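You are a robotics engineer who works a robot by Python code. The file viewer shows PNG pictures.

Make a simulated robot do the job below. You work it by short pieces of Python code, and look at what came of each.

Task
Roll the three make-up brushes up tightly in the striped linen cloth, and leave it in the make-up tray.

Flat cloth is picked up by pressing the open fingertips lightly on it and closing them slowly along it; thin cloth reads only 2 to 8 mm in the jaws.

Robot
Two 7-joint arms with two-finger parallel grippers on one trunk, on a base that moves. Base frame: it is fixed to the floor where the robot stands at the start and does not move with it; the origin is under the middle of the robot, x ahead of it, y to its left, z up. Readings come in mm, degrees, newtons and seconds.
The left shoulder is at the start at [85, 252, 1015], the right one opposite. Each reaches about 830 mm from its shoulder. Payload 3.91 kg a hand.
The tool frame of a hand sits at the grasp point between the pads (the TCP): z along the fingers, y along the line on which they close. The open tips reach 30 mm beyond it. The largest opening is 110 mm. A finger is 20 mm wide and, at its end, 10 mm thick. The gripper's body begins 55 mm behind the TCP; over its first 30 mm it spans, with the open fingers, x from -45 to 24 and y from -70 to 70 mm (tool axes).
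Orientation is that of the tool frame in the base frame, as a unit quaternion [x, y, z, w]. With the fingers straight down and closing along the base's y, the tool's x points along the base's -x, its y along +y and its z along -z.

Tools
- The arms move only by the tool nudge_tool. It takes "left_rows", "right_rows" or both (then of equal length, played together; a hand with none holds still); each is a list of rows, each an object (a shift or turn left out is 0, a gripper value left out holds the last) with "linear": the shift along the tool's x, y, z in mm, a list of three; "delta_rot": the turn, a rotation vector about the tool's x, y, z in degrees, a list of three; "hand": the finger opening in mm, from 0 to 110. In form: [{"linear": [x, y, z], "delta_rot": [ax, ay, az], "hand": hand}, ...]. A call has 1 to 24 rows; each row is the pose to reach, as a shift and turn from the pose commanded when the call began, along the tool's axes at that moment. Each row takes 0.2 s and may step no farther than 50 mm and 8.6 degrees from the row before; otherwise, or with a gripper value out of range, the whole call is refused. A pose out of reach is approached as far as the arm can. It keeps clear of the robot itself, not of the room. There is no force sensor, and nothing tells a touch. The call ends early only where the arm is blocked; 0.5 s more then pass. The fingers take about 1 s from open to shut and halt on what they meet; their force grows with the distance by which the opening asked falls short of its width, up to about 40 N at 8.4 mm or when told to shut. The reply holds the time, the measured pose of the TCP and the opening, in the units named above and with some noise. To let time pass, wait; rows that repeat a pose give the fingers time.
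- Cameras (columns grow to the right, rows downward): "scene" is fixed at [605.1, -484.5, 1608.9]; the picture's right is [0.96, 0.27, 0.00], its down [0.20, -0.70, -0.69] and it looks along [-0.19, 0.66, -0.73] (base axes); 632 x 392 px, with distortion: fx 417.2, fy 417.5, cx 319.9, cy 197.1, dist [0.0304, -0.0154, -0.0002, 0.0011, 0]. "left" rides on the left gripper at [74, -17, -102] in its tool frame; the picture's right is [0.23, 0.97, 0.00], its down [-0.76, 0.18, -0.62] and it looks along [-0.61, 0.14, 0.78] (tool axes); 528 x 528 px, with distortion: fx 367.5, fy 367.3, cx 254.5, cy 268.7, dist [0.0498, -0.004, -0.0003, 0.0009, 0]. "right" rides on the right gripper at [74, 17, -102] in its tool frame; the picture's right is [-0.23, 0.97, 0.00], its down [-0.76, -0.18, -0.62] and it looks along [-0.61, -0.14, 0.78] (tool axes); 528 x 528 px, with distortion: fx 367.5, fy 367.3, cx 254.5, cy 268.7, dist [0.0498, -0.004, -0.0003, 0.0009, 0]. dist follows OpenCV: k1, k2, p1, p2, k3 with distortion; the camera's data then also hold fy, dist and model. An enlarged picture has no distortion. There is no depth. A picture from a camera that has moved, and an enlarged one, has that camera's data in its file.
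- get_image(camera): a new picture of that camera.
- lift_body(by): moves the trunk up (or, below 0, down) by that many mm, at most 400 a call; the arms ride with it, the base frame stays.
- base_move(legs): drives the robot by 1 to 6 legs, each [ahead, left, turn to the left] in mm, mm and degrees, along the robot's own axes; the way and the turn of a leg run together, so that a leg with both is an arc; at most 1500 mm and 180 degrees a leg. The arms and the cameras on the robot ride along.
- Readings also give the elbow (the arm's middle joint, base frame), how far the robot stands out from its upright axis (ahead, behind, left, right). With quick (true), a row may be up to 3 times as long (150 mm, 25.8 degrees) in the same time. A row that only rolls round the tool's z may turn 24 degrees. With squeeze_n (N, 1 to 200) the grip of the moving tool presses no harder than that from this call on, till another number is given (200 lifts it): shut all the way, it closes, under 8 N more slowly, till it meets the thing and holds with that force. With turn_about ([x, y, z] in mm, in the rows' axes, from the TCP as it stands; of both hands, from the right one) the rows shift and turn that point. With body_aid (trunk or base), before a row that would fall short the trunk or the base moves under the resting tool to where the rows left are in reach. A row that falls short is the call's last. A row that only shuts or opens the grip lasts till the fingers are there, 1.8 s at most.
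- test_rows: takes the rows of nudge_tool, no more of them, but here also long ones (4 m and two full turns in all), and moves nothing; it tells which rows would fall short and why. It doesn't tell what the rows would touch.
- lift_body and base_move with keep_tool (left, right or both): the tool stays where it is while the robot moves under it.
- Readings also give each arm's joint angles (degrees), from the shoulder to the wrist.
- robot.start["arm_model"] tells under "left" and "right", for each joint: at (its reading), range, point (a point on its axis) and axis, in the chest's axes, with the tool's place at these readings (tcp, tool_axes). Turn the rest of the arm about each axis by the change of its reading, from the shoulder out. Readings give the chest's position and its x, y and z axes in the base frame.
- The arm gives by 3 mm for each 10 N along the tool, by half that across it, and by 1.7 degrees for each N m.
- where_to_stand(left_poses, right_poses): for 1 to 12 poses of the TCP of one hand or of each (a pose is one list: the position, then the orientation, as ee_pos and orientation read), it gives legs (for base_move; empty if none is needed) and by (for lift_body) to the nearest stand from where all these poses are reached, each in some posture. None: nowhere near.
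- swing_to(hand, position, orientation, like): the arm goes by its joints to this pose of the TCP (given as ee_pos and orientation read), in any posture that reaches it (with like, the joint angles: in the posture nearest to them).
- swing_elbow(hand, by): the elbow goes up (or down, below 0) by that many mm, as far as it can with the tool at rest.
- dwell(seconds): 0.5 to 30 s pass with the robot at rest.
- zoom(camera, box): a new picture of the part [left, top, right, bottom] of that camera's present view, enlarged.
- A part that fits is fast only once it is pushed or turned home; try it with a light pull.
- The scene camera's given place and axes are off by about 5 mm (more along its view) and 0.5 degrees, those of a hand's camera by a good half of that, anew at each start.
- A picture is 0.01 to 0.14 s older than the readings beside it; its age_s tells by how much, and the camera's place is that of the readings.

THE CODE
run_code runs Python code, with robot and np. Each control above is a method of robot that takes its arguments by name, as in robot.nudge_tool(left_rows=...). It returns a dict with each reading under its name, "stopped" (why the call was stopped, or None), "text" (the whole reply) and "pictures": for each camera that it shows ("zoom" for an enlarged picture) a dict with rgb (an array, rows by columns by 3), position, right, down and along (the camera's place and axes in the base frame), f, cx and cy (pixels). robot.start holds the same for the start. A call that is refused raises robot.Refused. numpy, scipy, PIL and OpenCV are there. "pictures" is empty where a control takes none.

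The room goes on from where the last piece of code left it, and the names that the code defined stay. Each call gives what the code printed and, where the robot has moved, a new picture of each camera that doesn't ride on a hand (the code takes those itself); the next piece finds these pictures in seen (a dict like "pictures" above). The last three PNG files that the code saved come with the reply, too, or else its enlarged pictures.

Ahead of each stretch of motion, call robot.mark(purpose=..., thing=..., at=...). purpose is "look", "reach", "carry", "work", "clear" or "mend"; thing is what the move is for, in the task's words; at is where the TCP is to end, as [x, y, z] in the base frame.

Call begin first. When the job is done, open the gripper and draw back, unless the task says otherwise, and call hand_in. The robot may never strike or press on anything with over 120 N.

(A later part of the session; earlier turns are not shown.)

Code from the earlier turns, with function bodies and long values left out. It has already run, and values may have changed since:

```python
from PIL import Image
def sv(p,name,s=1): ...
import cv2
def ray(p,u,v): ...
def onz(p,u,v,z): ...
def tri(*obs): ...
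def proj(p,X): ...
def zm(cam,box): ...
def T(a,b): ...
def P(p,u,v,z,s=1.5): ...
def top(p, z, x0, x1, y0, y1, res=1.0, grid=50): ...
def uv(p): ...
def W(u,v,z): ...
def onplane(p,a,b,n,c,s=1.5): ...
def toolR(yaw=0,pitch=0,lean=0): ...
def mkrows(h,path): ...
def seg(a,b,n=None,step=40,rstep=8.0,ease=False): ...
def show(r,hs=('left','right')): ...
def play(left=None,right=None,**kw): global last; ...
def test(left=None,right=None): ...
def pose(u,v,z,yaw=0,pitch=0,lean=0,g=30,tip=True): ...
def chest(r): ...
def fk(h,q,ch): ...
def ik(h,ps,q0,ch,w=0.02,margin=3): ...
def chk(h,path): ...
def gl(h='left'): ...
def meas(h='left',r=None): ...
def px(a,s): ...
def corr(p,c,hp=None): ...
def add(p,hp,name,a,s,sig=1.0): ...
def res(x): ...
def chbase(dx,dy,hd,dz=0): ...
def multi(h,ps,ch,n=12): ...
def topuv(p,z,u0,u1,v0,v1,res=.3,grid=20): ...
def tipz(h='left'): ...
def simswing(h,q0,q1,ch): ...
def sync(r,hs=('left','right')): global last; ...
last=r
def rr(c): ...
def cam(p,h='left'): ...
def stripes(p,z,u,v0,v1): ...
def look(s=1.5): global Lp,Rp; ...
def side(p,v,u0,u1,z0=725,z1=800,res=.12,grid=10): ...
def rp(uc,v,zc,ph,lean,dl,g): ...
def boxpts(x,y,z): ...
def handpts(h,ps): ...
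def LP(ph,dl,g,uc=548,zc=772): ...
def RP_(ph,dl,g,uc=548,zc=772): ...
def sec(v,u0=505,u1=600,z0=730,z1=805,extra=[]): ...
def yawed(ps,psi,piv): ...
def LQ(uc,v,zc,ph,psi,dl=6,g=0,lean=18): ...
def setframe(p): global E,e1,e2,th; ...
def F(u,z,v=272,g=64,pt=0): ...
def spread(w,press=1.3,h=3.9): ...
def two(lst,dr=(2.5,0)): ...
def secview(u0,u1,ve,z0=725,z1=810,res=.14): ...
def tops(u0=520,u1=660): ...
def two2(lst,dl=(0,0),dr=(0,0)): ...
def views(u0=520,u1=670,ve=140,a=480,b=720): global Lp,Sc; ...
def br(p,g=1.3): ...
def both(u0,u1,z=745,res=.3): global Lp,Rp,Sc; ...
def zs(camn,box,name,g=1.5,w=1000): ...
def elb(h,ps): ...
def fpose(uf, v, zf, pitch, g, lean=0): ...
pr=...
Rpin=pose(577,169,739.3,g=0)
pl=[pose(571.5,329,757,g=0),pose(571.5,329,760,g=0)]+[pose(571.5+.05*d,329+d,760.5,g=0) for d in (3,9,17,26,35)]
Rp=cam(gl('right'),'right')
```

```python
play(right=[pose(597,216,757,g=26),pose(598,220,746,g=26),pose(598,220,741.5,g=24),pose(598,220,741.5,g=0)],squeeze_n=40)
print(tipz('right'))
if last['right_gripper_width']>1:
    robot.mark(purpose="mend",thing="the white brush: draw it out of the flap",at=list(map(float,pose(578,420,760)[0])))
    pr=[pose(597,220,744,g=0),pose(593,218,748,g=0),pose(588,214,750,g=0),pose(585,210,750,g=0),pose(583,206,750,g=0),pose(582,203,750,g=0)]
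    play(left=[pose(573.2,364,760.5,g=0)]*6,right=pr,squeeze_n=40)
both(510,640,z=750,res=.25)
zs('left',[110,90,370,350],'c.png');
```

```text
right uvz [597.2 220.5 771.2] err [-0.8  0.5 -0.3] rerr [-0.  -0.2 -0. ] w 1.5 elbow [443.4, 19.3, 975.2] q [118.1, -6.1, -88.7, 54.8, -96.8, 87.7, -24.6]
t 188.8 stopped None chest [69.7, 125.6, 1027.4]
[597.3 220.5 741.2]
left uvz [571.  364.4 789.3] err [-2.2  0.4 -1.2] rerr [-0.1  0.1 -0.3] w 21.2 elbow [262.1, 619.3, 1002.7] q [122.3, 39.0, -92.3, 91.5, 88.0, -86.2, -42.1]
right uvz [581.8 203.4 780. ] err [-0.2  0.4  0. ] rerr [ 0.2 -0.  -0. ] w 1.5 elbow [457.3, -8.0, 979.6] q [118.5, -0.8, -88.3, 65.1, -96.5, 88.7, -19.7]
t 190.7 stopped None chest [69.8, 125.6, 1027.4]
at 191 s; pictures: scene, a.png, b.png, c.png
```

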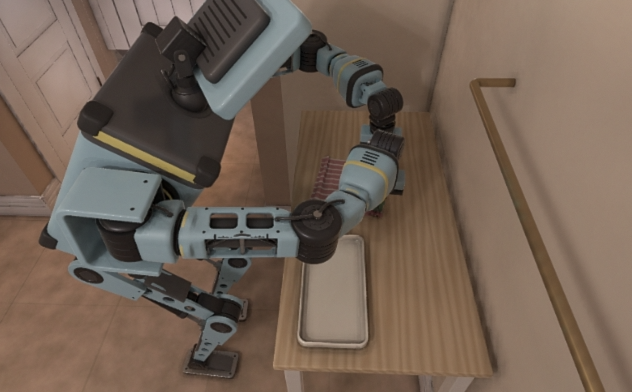

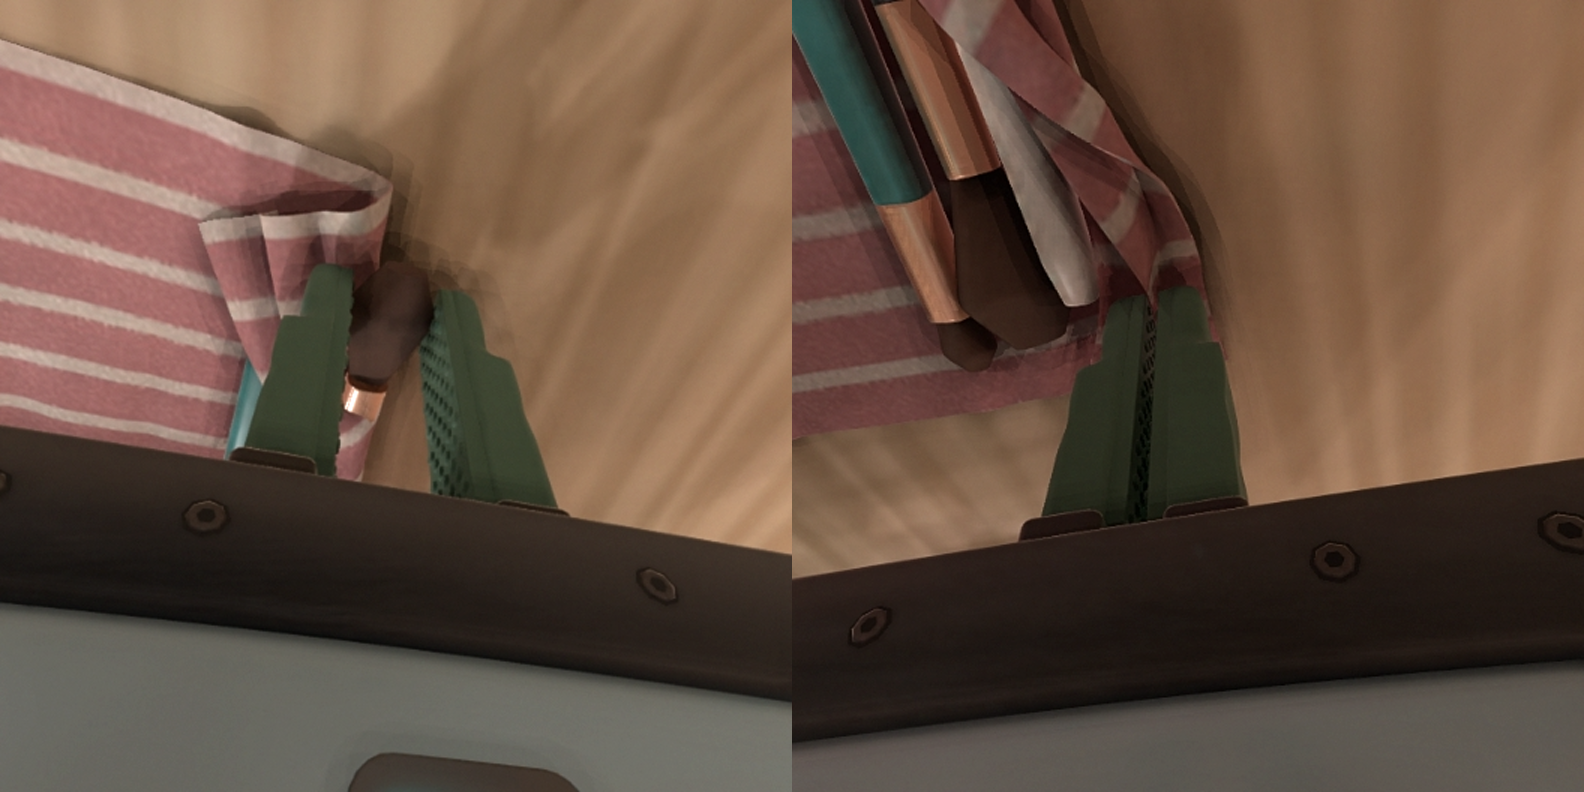

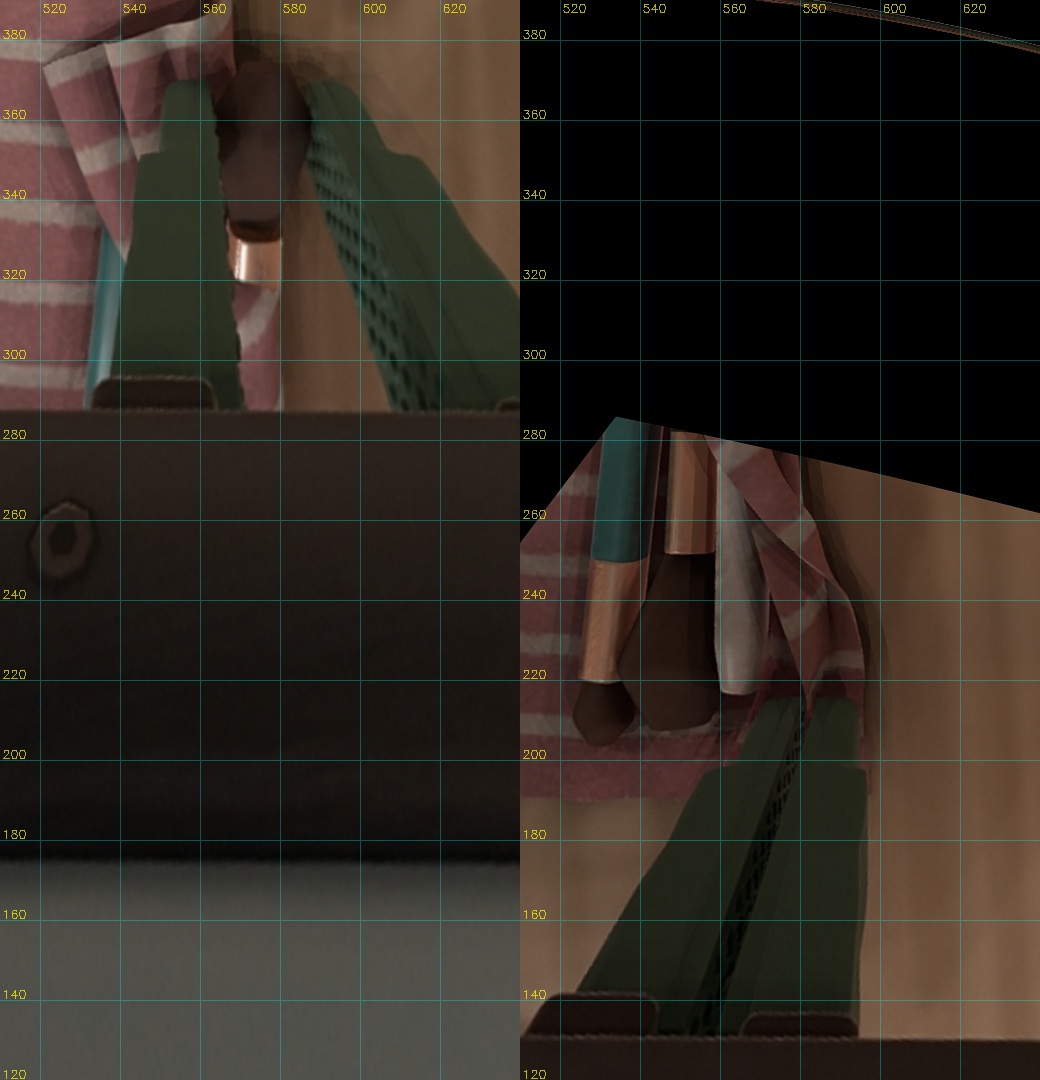

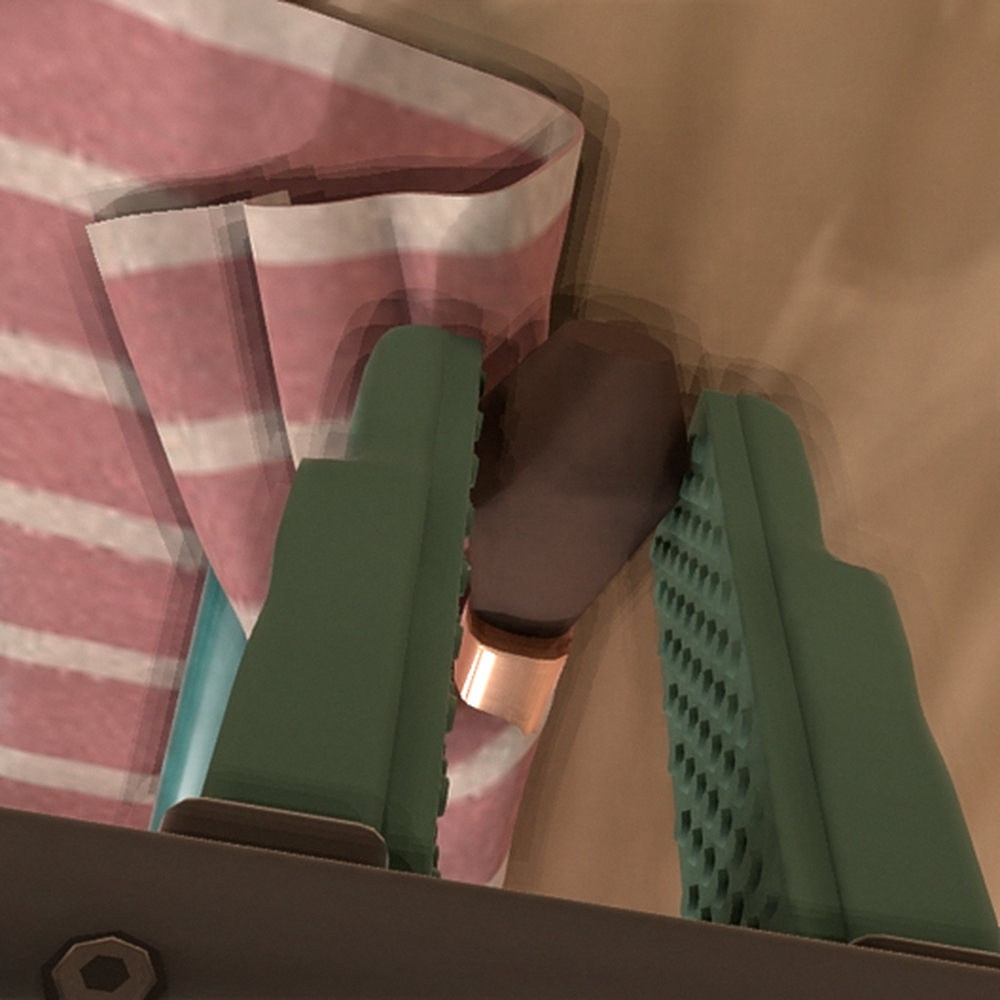

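```python
pr=[pose(581,203-d,750,g=0) for d in (3,6,9,12,15,18)]
play(left=[pose(573.2,364,760.5,g=0)]*6,right=pr,squeeze_n=40)
both(510,640,z=750,res=.25)
zs('left',[110,90,370,350],'c.png');
```

```text
left uvz [571.8 363.5 789.8] err [-1.4 -0.5 -0.7] rerr [-0.6  0.  -0.6] w 21.2 elbow [259.9, 618.1, 1002.3] q [122.2, 38.9, -92.1, 91.6, 88.2, -85.9, -42.1]
right uvz [580.5 187.6 780.5] err [-0.5  2.6  0.5] rerr [ 0.6 -0.   0.1] w 1.5 elbow [462.6, -29.5, 979.4] q [118.3, 2.6, -88.1, 69.5, -96.5, 88.4, -18.9]
t 192.4 stopped None chest [69.8, 125.6, 1027.4]
at 194 s; pictures: scene, a.png, b.png, c.png
```

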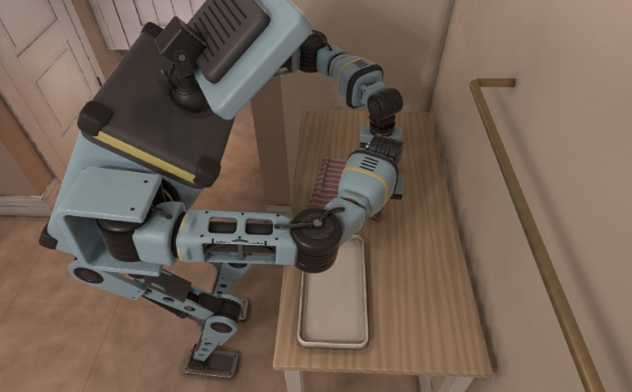

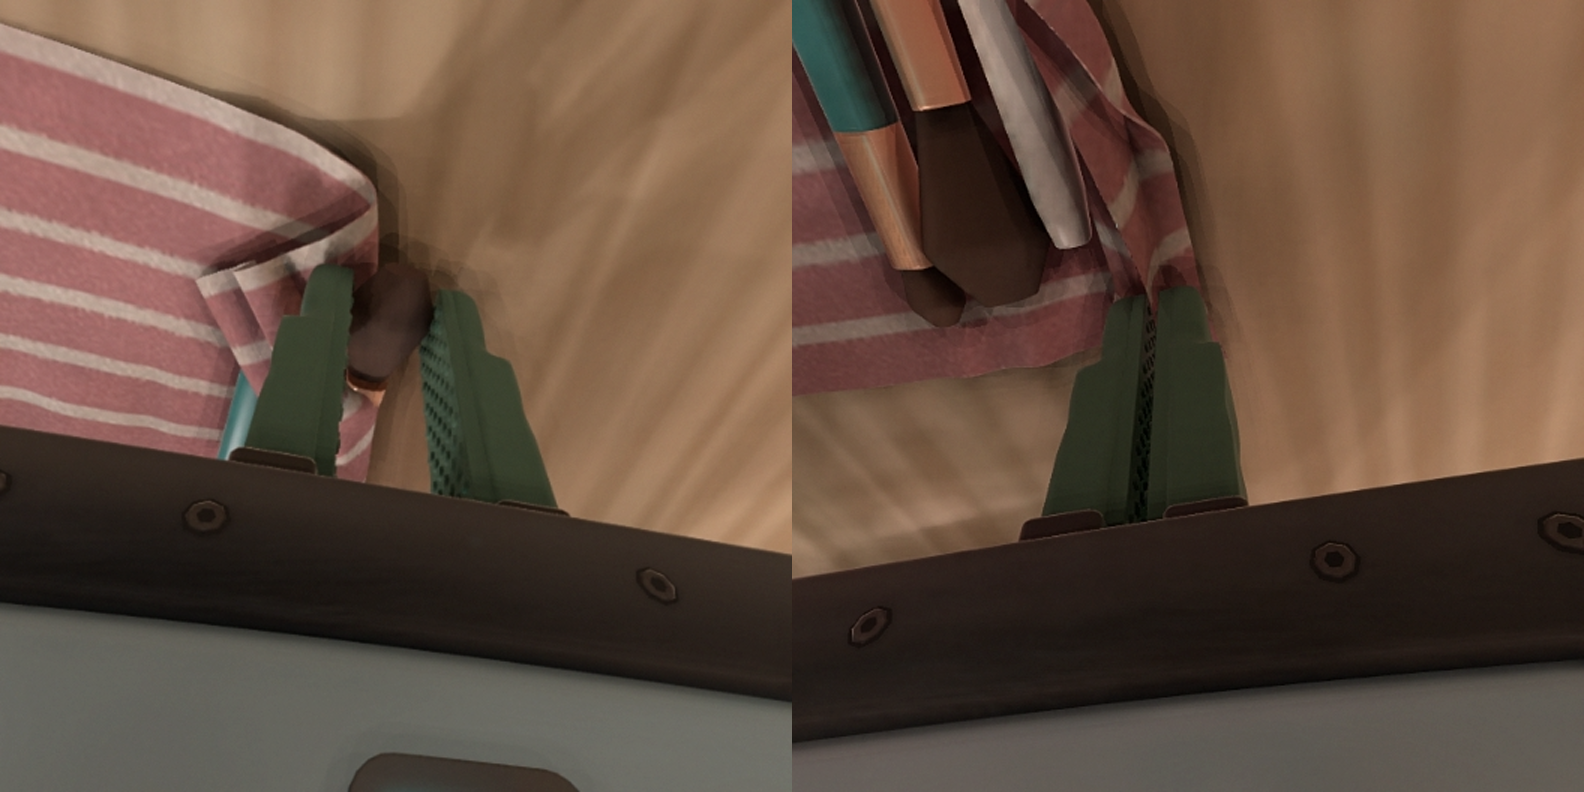

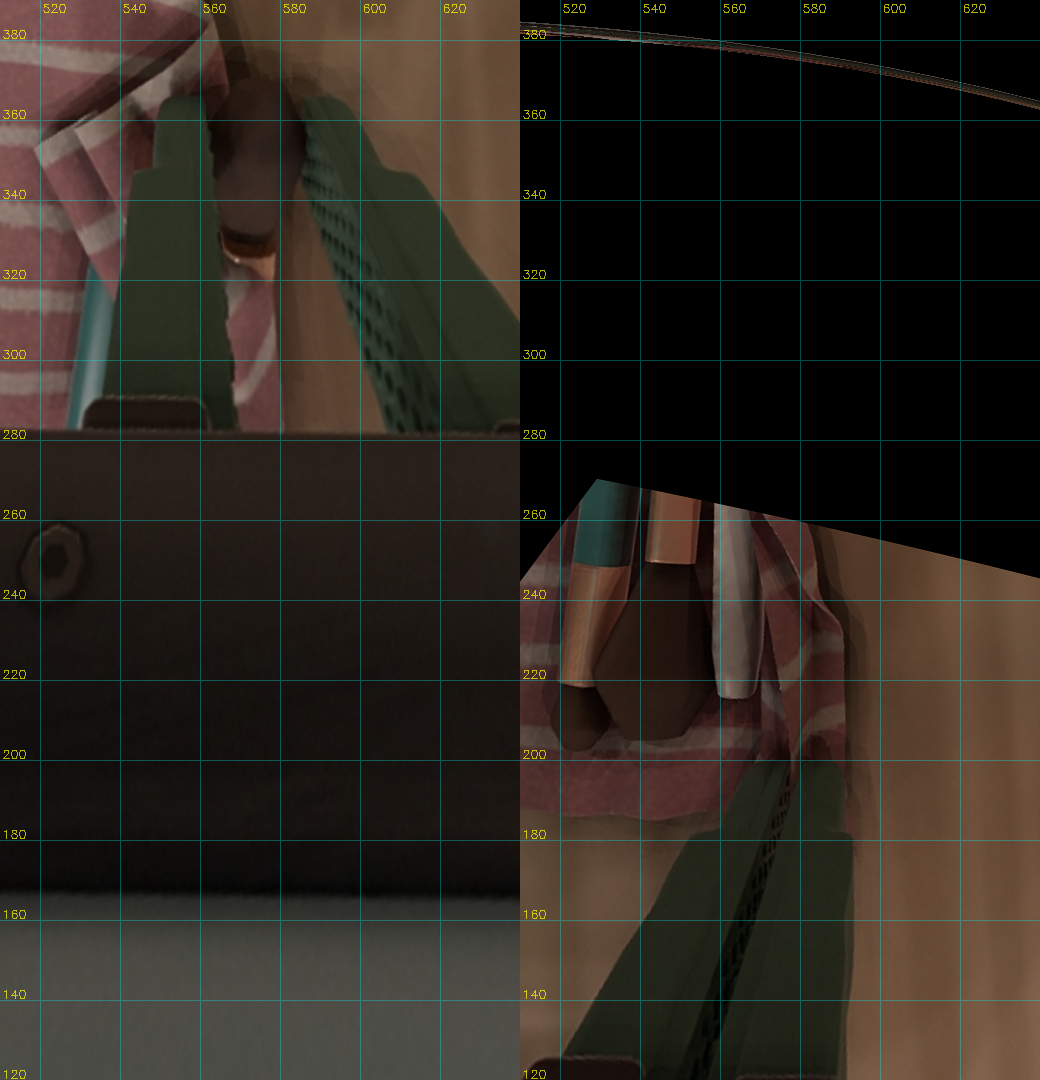

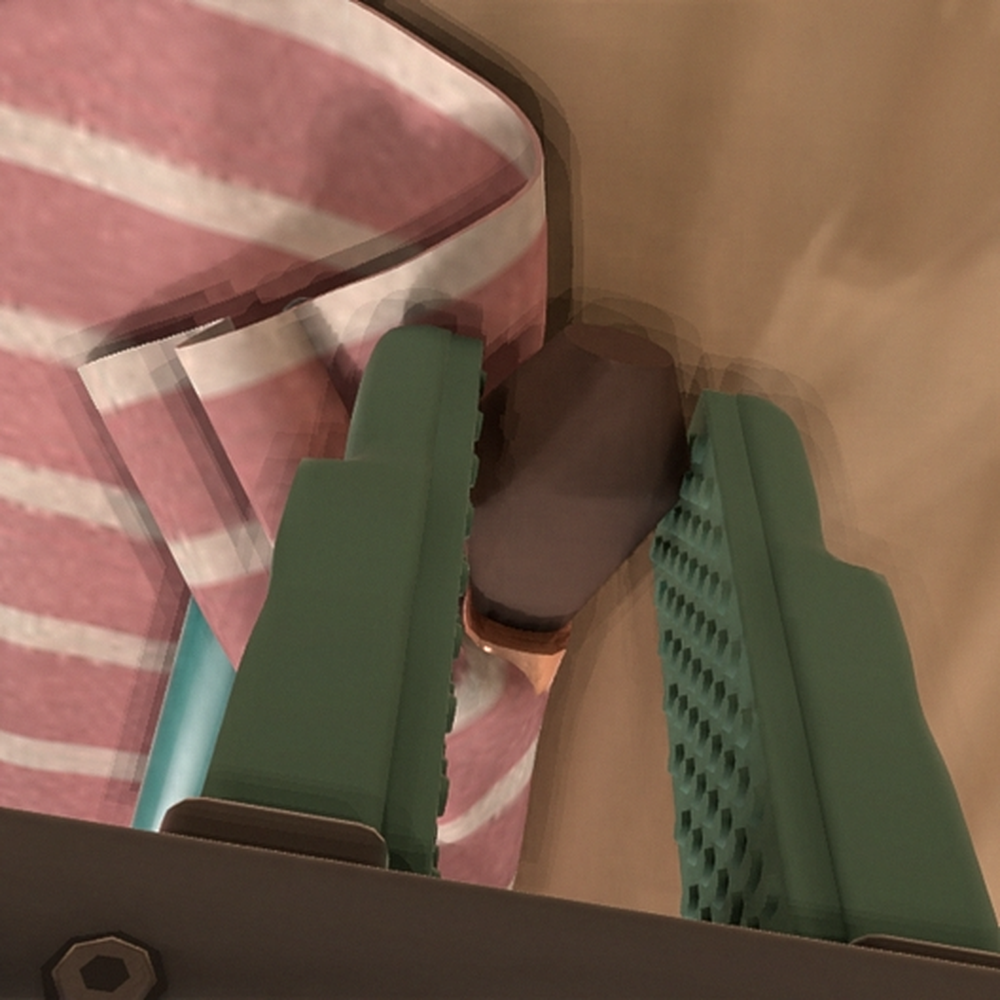

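```python
pr=[pose(581,185-d,750,g=0) for d in (3,6,9,12,15,18,21,24)]
play(left=[pose(573.2,364,763,g=0)]*8,right=pr,squeeze_n=40)
both(510,640,z=750,res=.25)
zs('left',[110,90,370,350],'c.png');
```

```text
left uvz [572.8 363.7 792.9] err [-0.4 -0.3 -0.1] rerr [-0.6 -0.  -0.3] w 20.5 elbow [258.9, 617.9, 1000.4] q [122.4, 39.0, -91.9, 91.6, 88.3, -86.2, -42.0]
right uvz [580.5 164.8 780.9] err [-0.5  3.8  0.9] rerr [0.6 0.  0.1] w 1.4 elbow [467.2, -53.2, 977.8] q [118.3, 6.7, -88.0, 73.9, -96.4, 88.7, -18.6]
t 195.9 stopped None chest [69.8, 125.6, 1027.4]
at 197 s; pictures: scene, a.png, b.png, c.png
```

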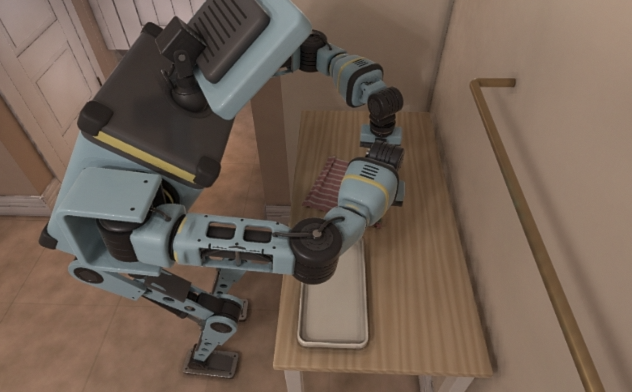

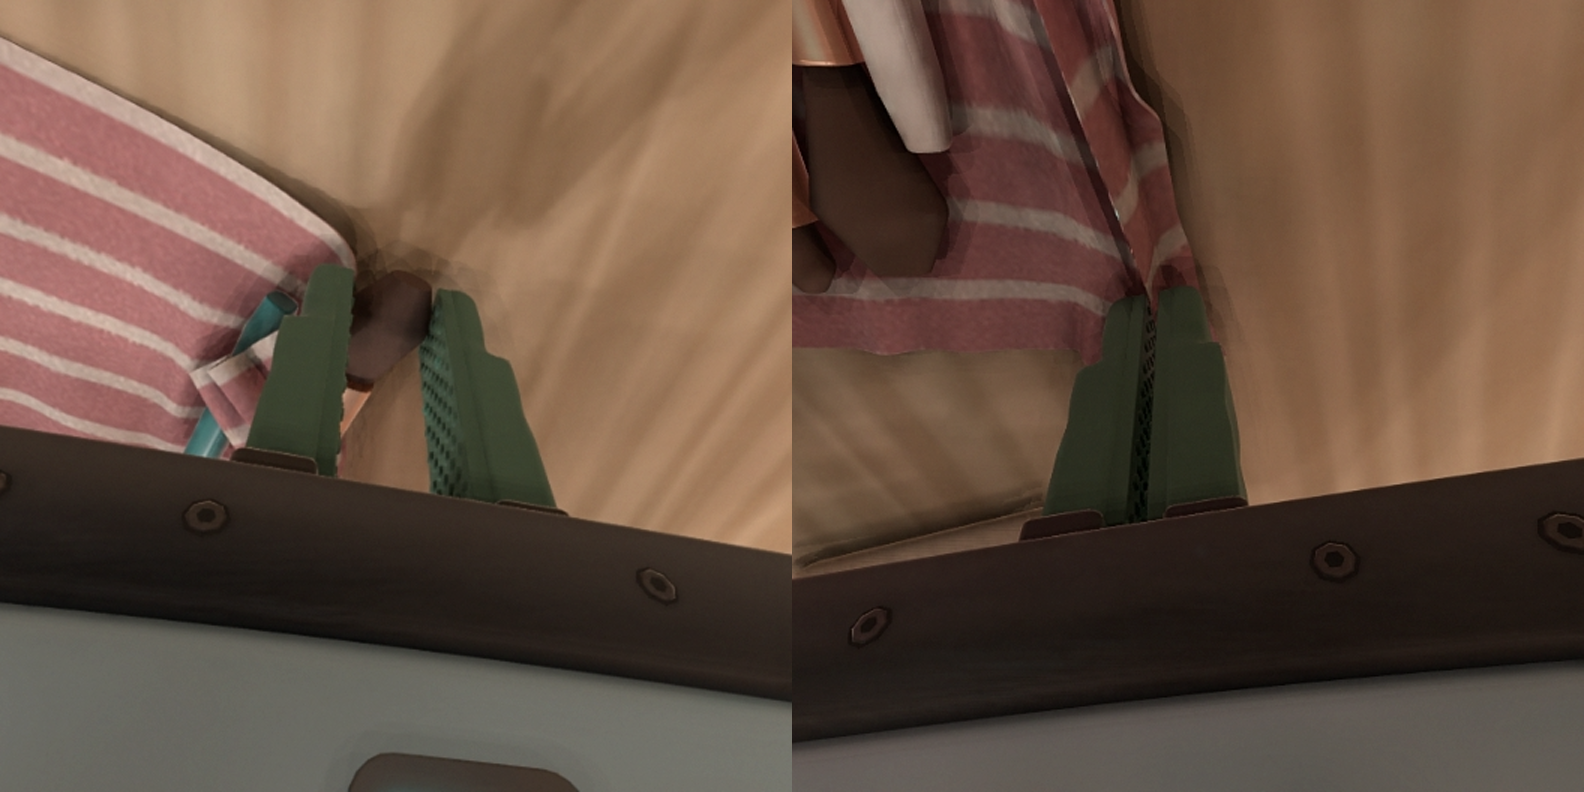

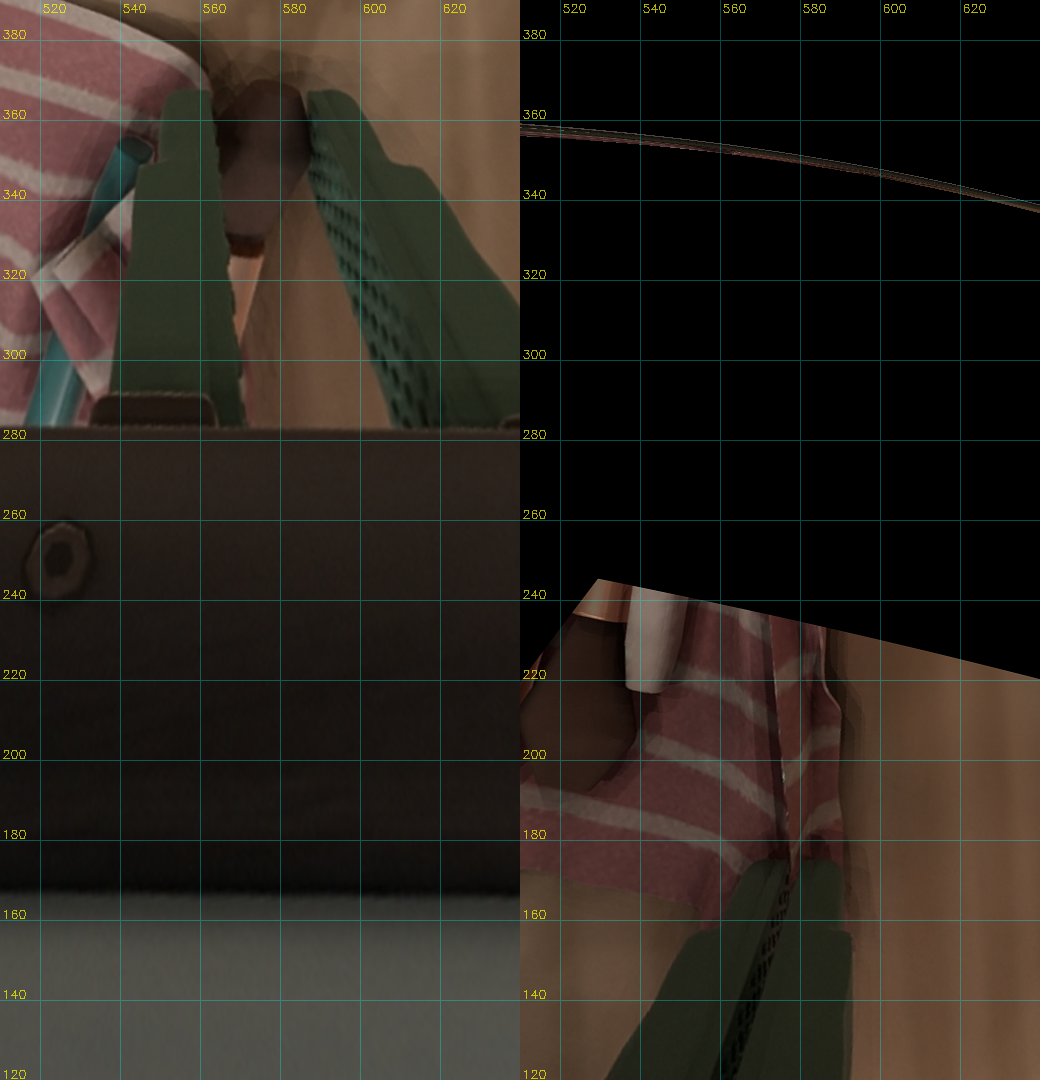

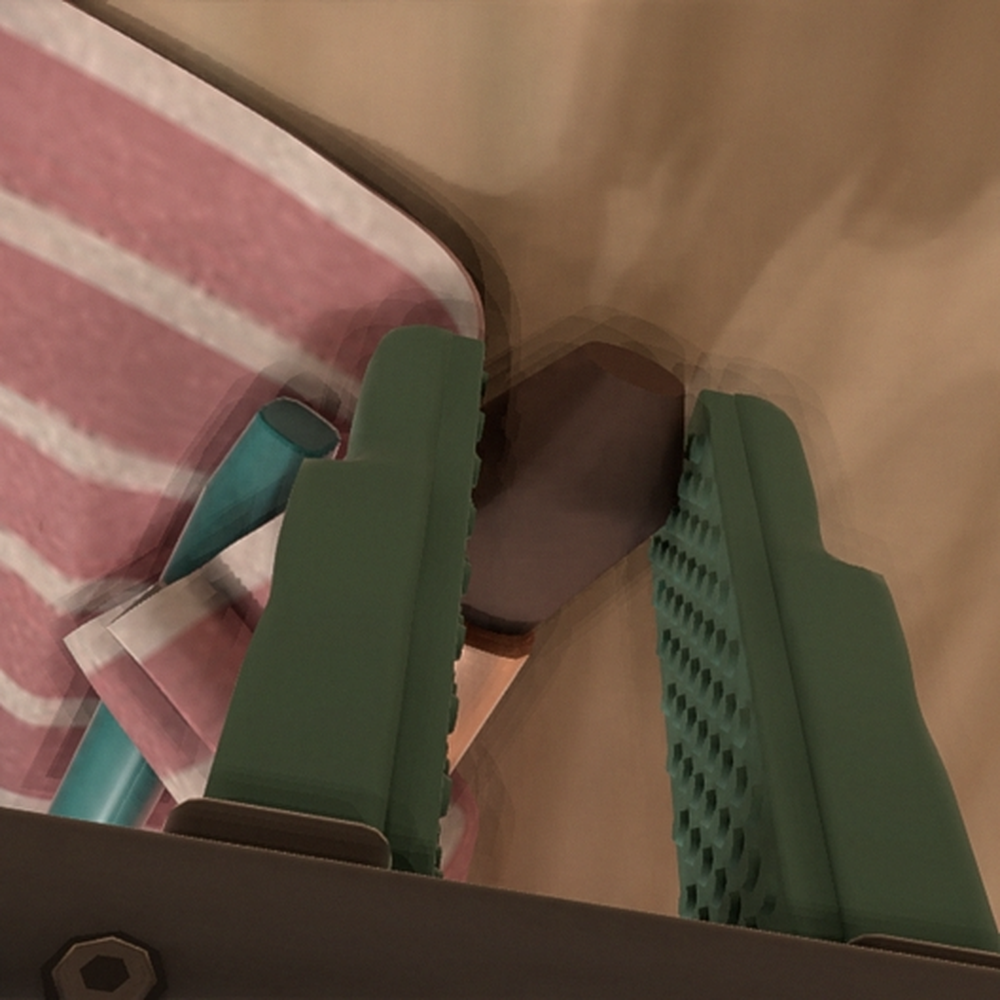

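```python
ang=np.radians(16)
pl=[pose(573.2+d*np.sin(ang),364+d*np.cos(ang),763,-8*d/36,0,0,0) for d in (3,7,12,17,22,27,32,36)]
play(left=pl,right=[pose(581,161,750,g=0)]*8,squeeze_n=40)
both(510,640,z=755,res=.25)
zs('left',[110,110,370,370],'c.png');
```

```text
left uvz [583.3 400.6 792.2] err [ 0.2  2.  -0.8] rerr [0.  0.2 0.3] w 20.5 elbow [251.7, 625.9, 1000.4] q [122.1, 41.5, -91.5, 88.2, 88.1, -86.8, -55.5]
right uvz [580.6 162.2 781. ] err [-0.4  1.2  1. ] rerr [ 0.1 -0.2 -0. ] w 1.4 elbow [467.1, -53.3, 977.7] q [118.4, 6.8, -88.3, 73.9, -96.5, 89.0, -18.5]
t 198.5 stopped None chest [69.8, 125.6, 1027.4]
at 200 s; pictures: scene, a.png, b.png, c.png
```

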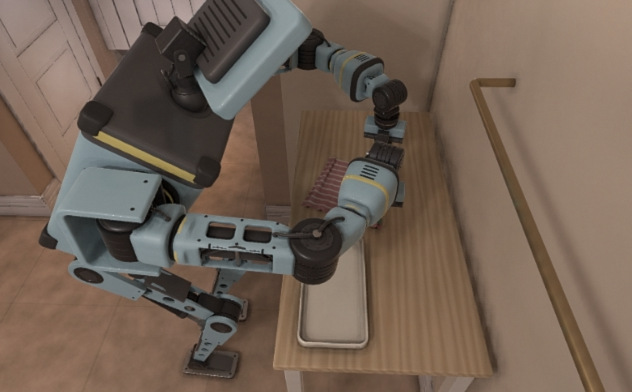

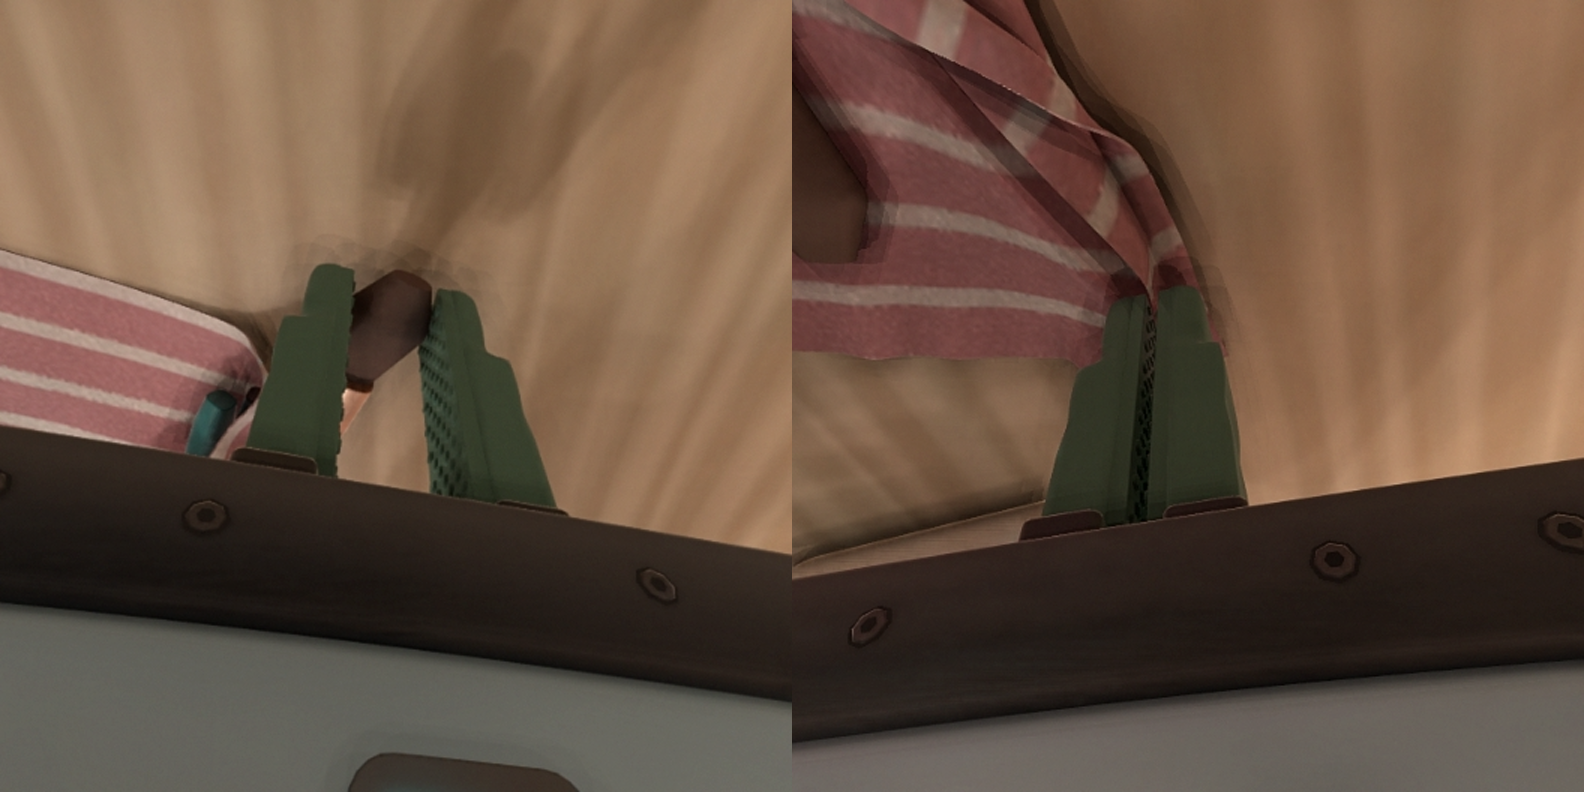

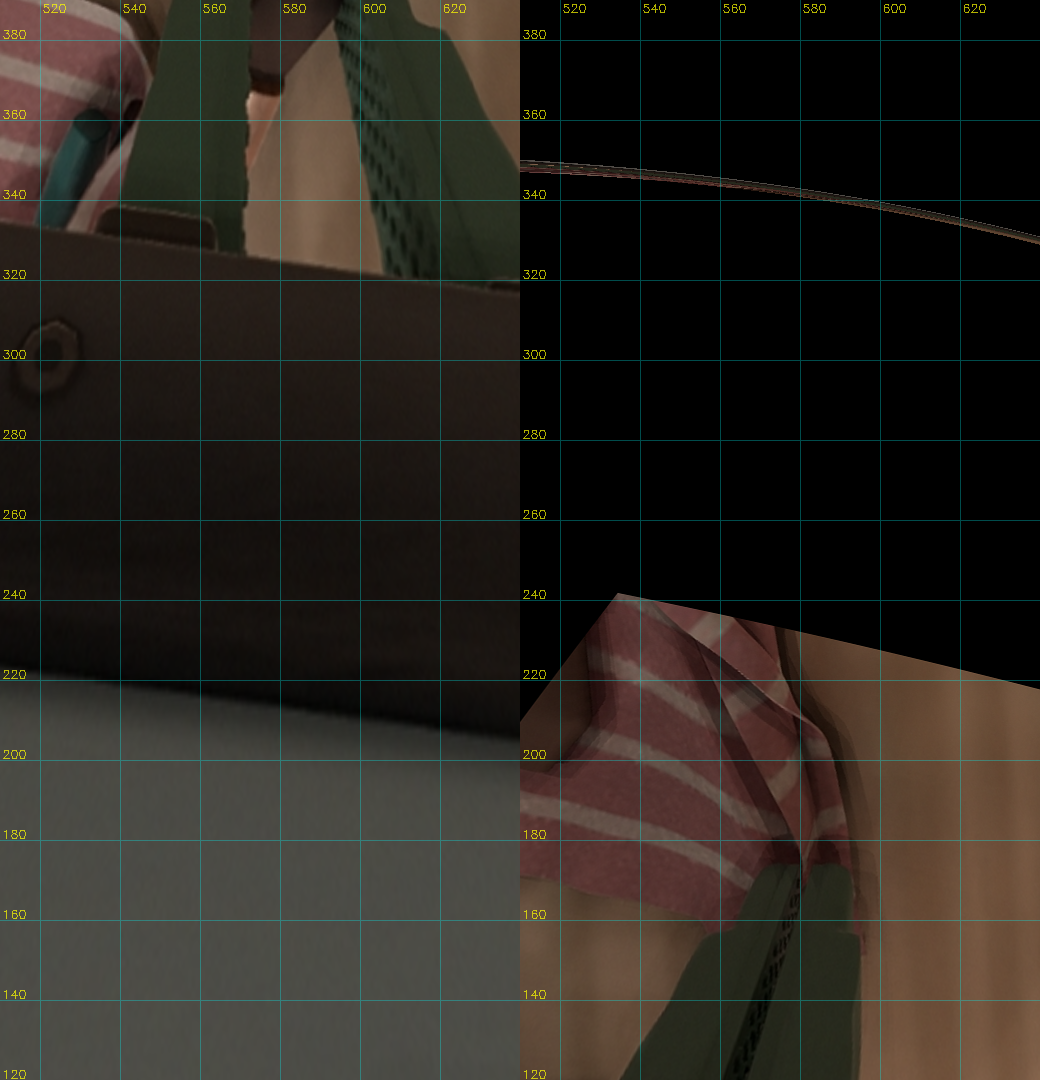

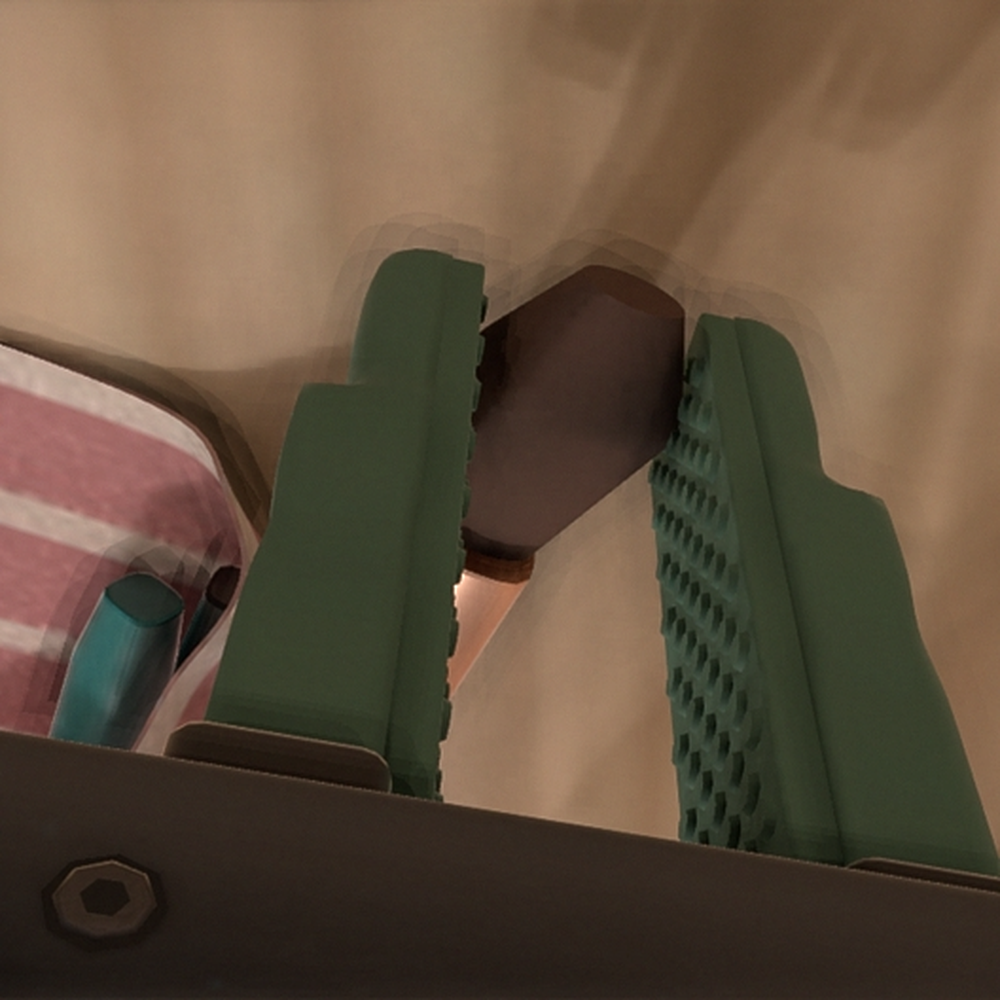

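```python
ang=np.radians(22)
pl=[pose(583.1+d*np.sin(ang),398.6+d*np.cos(ang),763,-8,0,0,0) for d in (5,14,26,40,54,66,75)]
print(elb('left',pl[-1]))
play(left=pl,squeeze_n=40)
zs('scene',[320,125,430,235],'c.png',1.4,1000)
Lp=cam(gl('left'),'left');Rp=cam(gl('right'),'right')
Image.fromarray(np.hstack([cv2.resize(br(Lp),None,fx=1.5,fy=1.5),cv2.resize(br(Rp),None,fx=1.5,fy=1.5)])).save('a.png')
```

```text
(array([ 380.,  562., 1002.]), array([122.,  43., -91.,  77.,  89., -86., -68.]), np.float64(0.0))
left uvz [609.9 469.1 791.7] err [-1.3  0.9 -1.3] rerr [0.1 0.1 0. ] w 20.5 elbow [238.0, 631.2, 1003.5] q [121.7, 43.3, -91.2, 77.0, 88.6, -86.5, -68.6]
t 201.5 stopped None chest [68.9, 125.9, 1030.8]
at 201 s; pictures: scene, c.png, a.png
```

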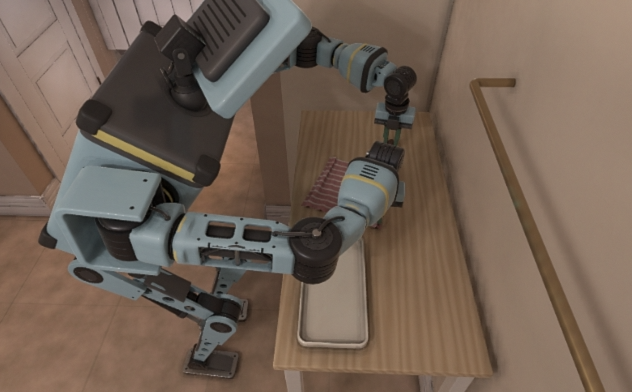

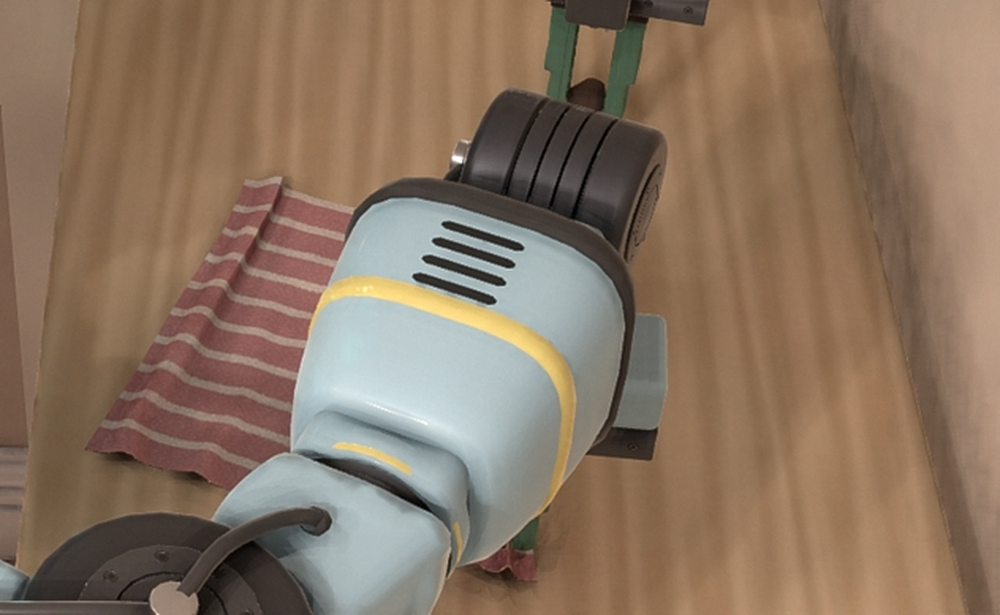

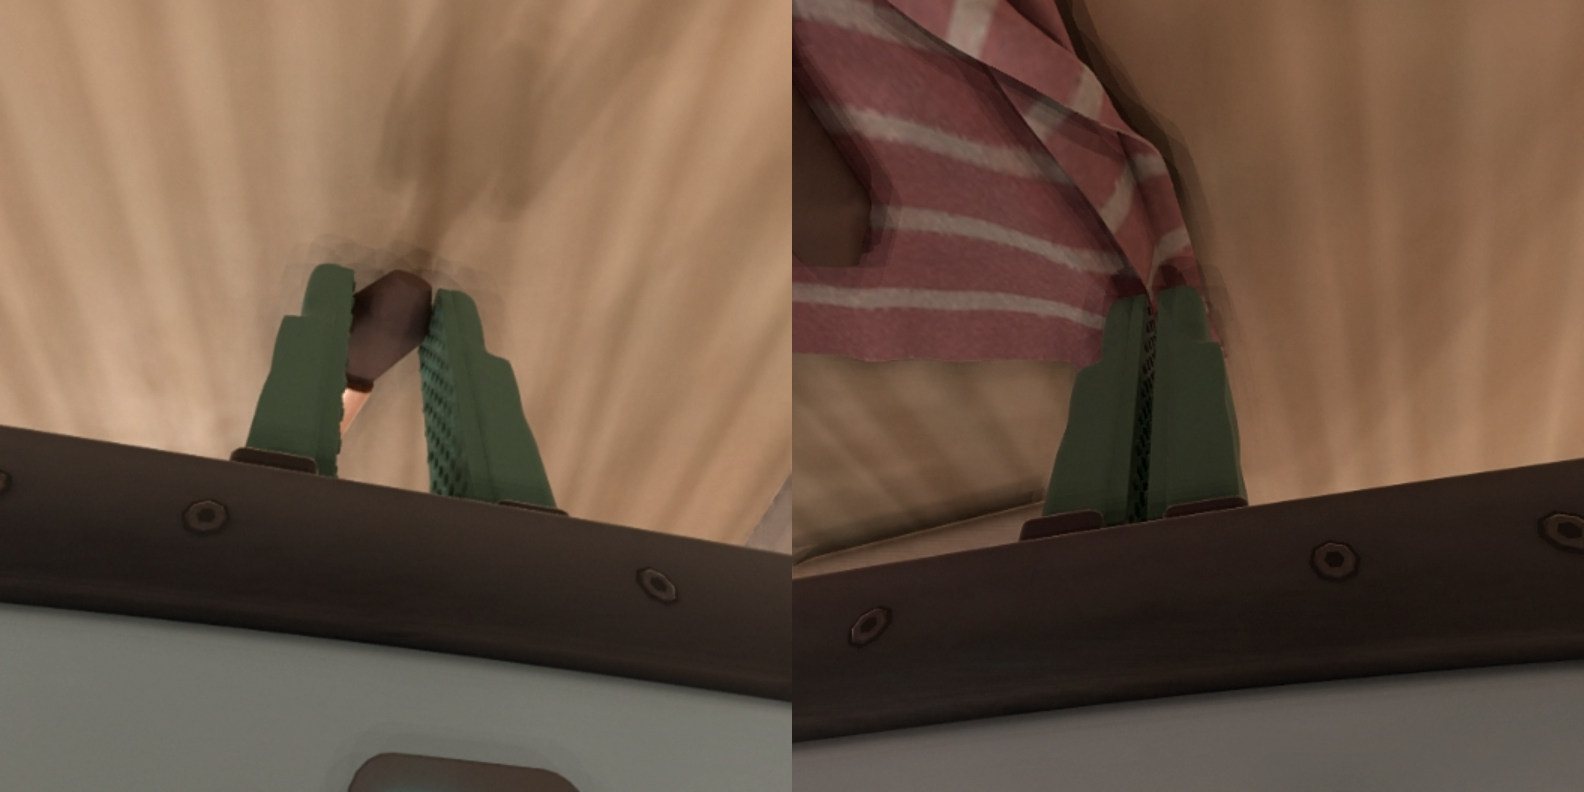

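```python
pr=[pose(587,162,750,g=0),pose(598,164,749,g=0),pose(610,167,747,g=0),pose(620,170,744,g=0),pose(623,171,742.5,g=10),pose(630,171,742.5,g=26),pose(631,172,750,g=30),pose(622,185,780,g=30),pose(602,210,812,g=30),pose(580,235,840,g=30),pose(568,250,855,g=30)]
print(chk('right',pr)); test(right=pr)
robot.mark(purpose="mend",thing="the cloth: square it and let go",at=list(map(float,pr[-1][0])))
play(right=pr,squeeze_n=20)
Rp=cam(gl('right'),'right'); Image.fromarray(br(Rp,1.5)).resize((1000,1000),Image.LANCZOS).save('b.png')
Image.fromarray(topuv(Rp,746,400,680,150,420,.3,20)).save('a.png')
zs('scene',[290,125,430,245],'c.png',1.4,1000);
```

```text
(11, [np.float64(45.26588119102511), 0])
every row is in reach
right uvz [568.2 250.  884.4] err [ 0.2 -0.  -0.6] rerr [-0.  -0.3 -0.1] w 30.1 elbow [438.7, 34.3, 1037.5] q [127.7, -9.2, -83.1, 57.1, -91.2, 96.8, -19.2]
t 204.1 stopped None chest [68.9, 125.7, 1030.8]
at 204 s; pictures: scene, b.png, a.png, c.png
```

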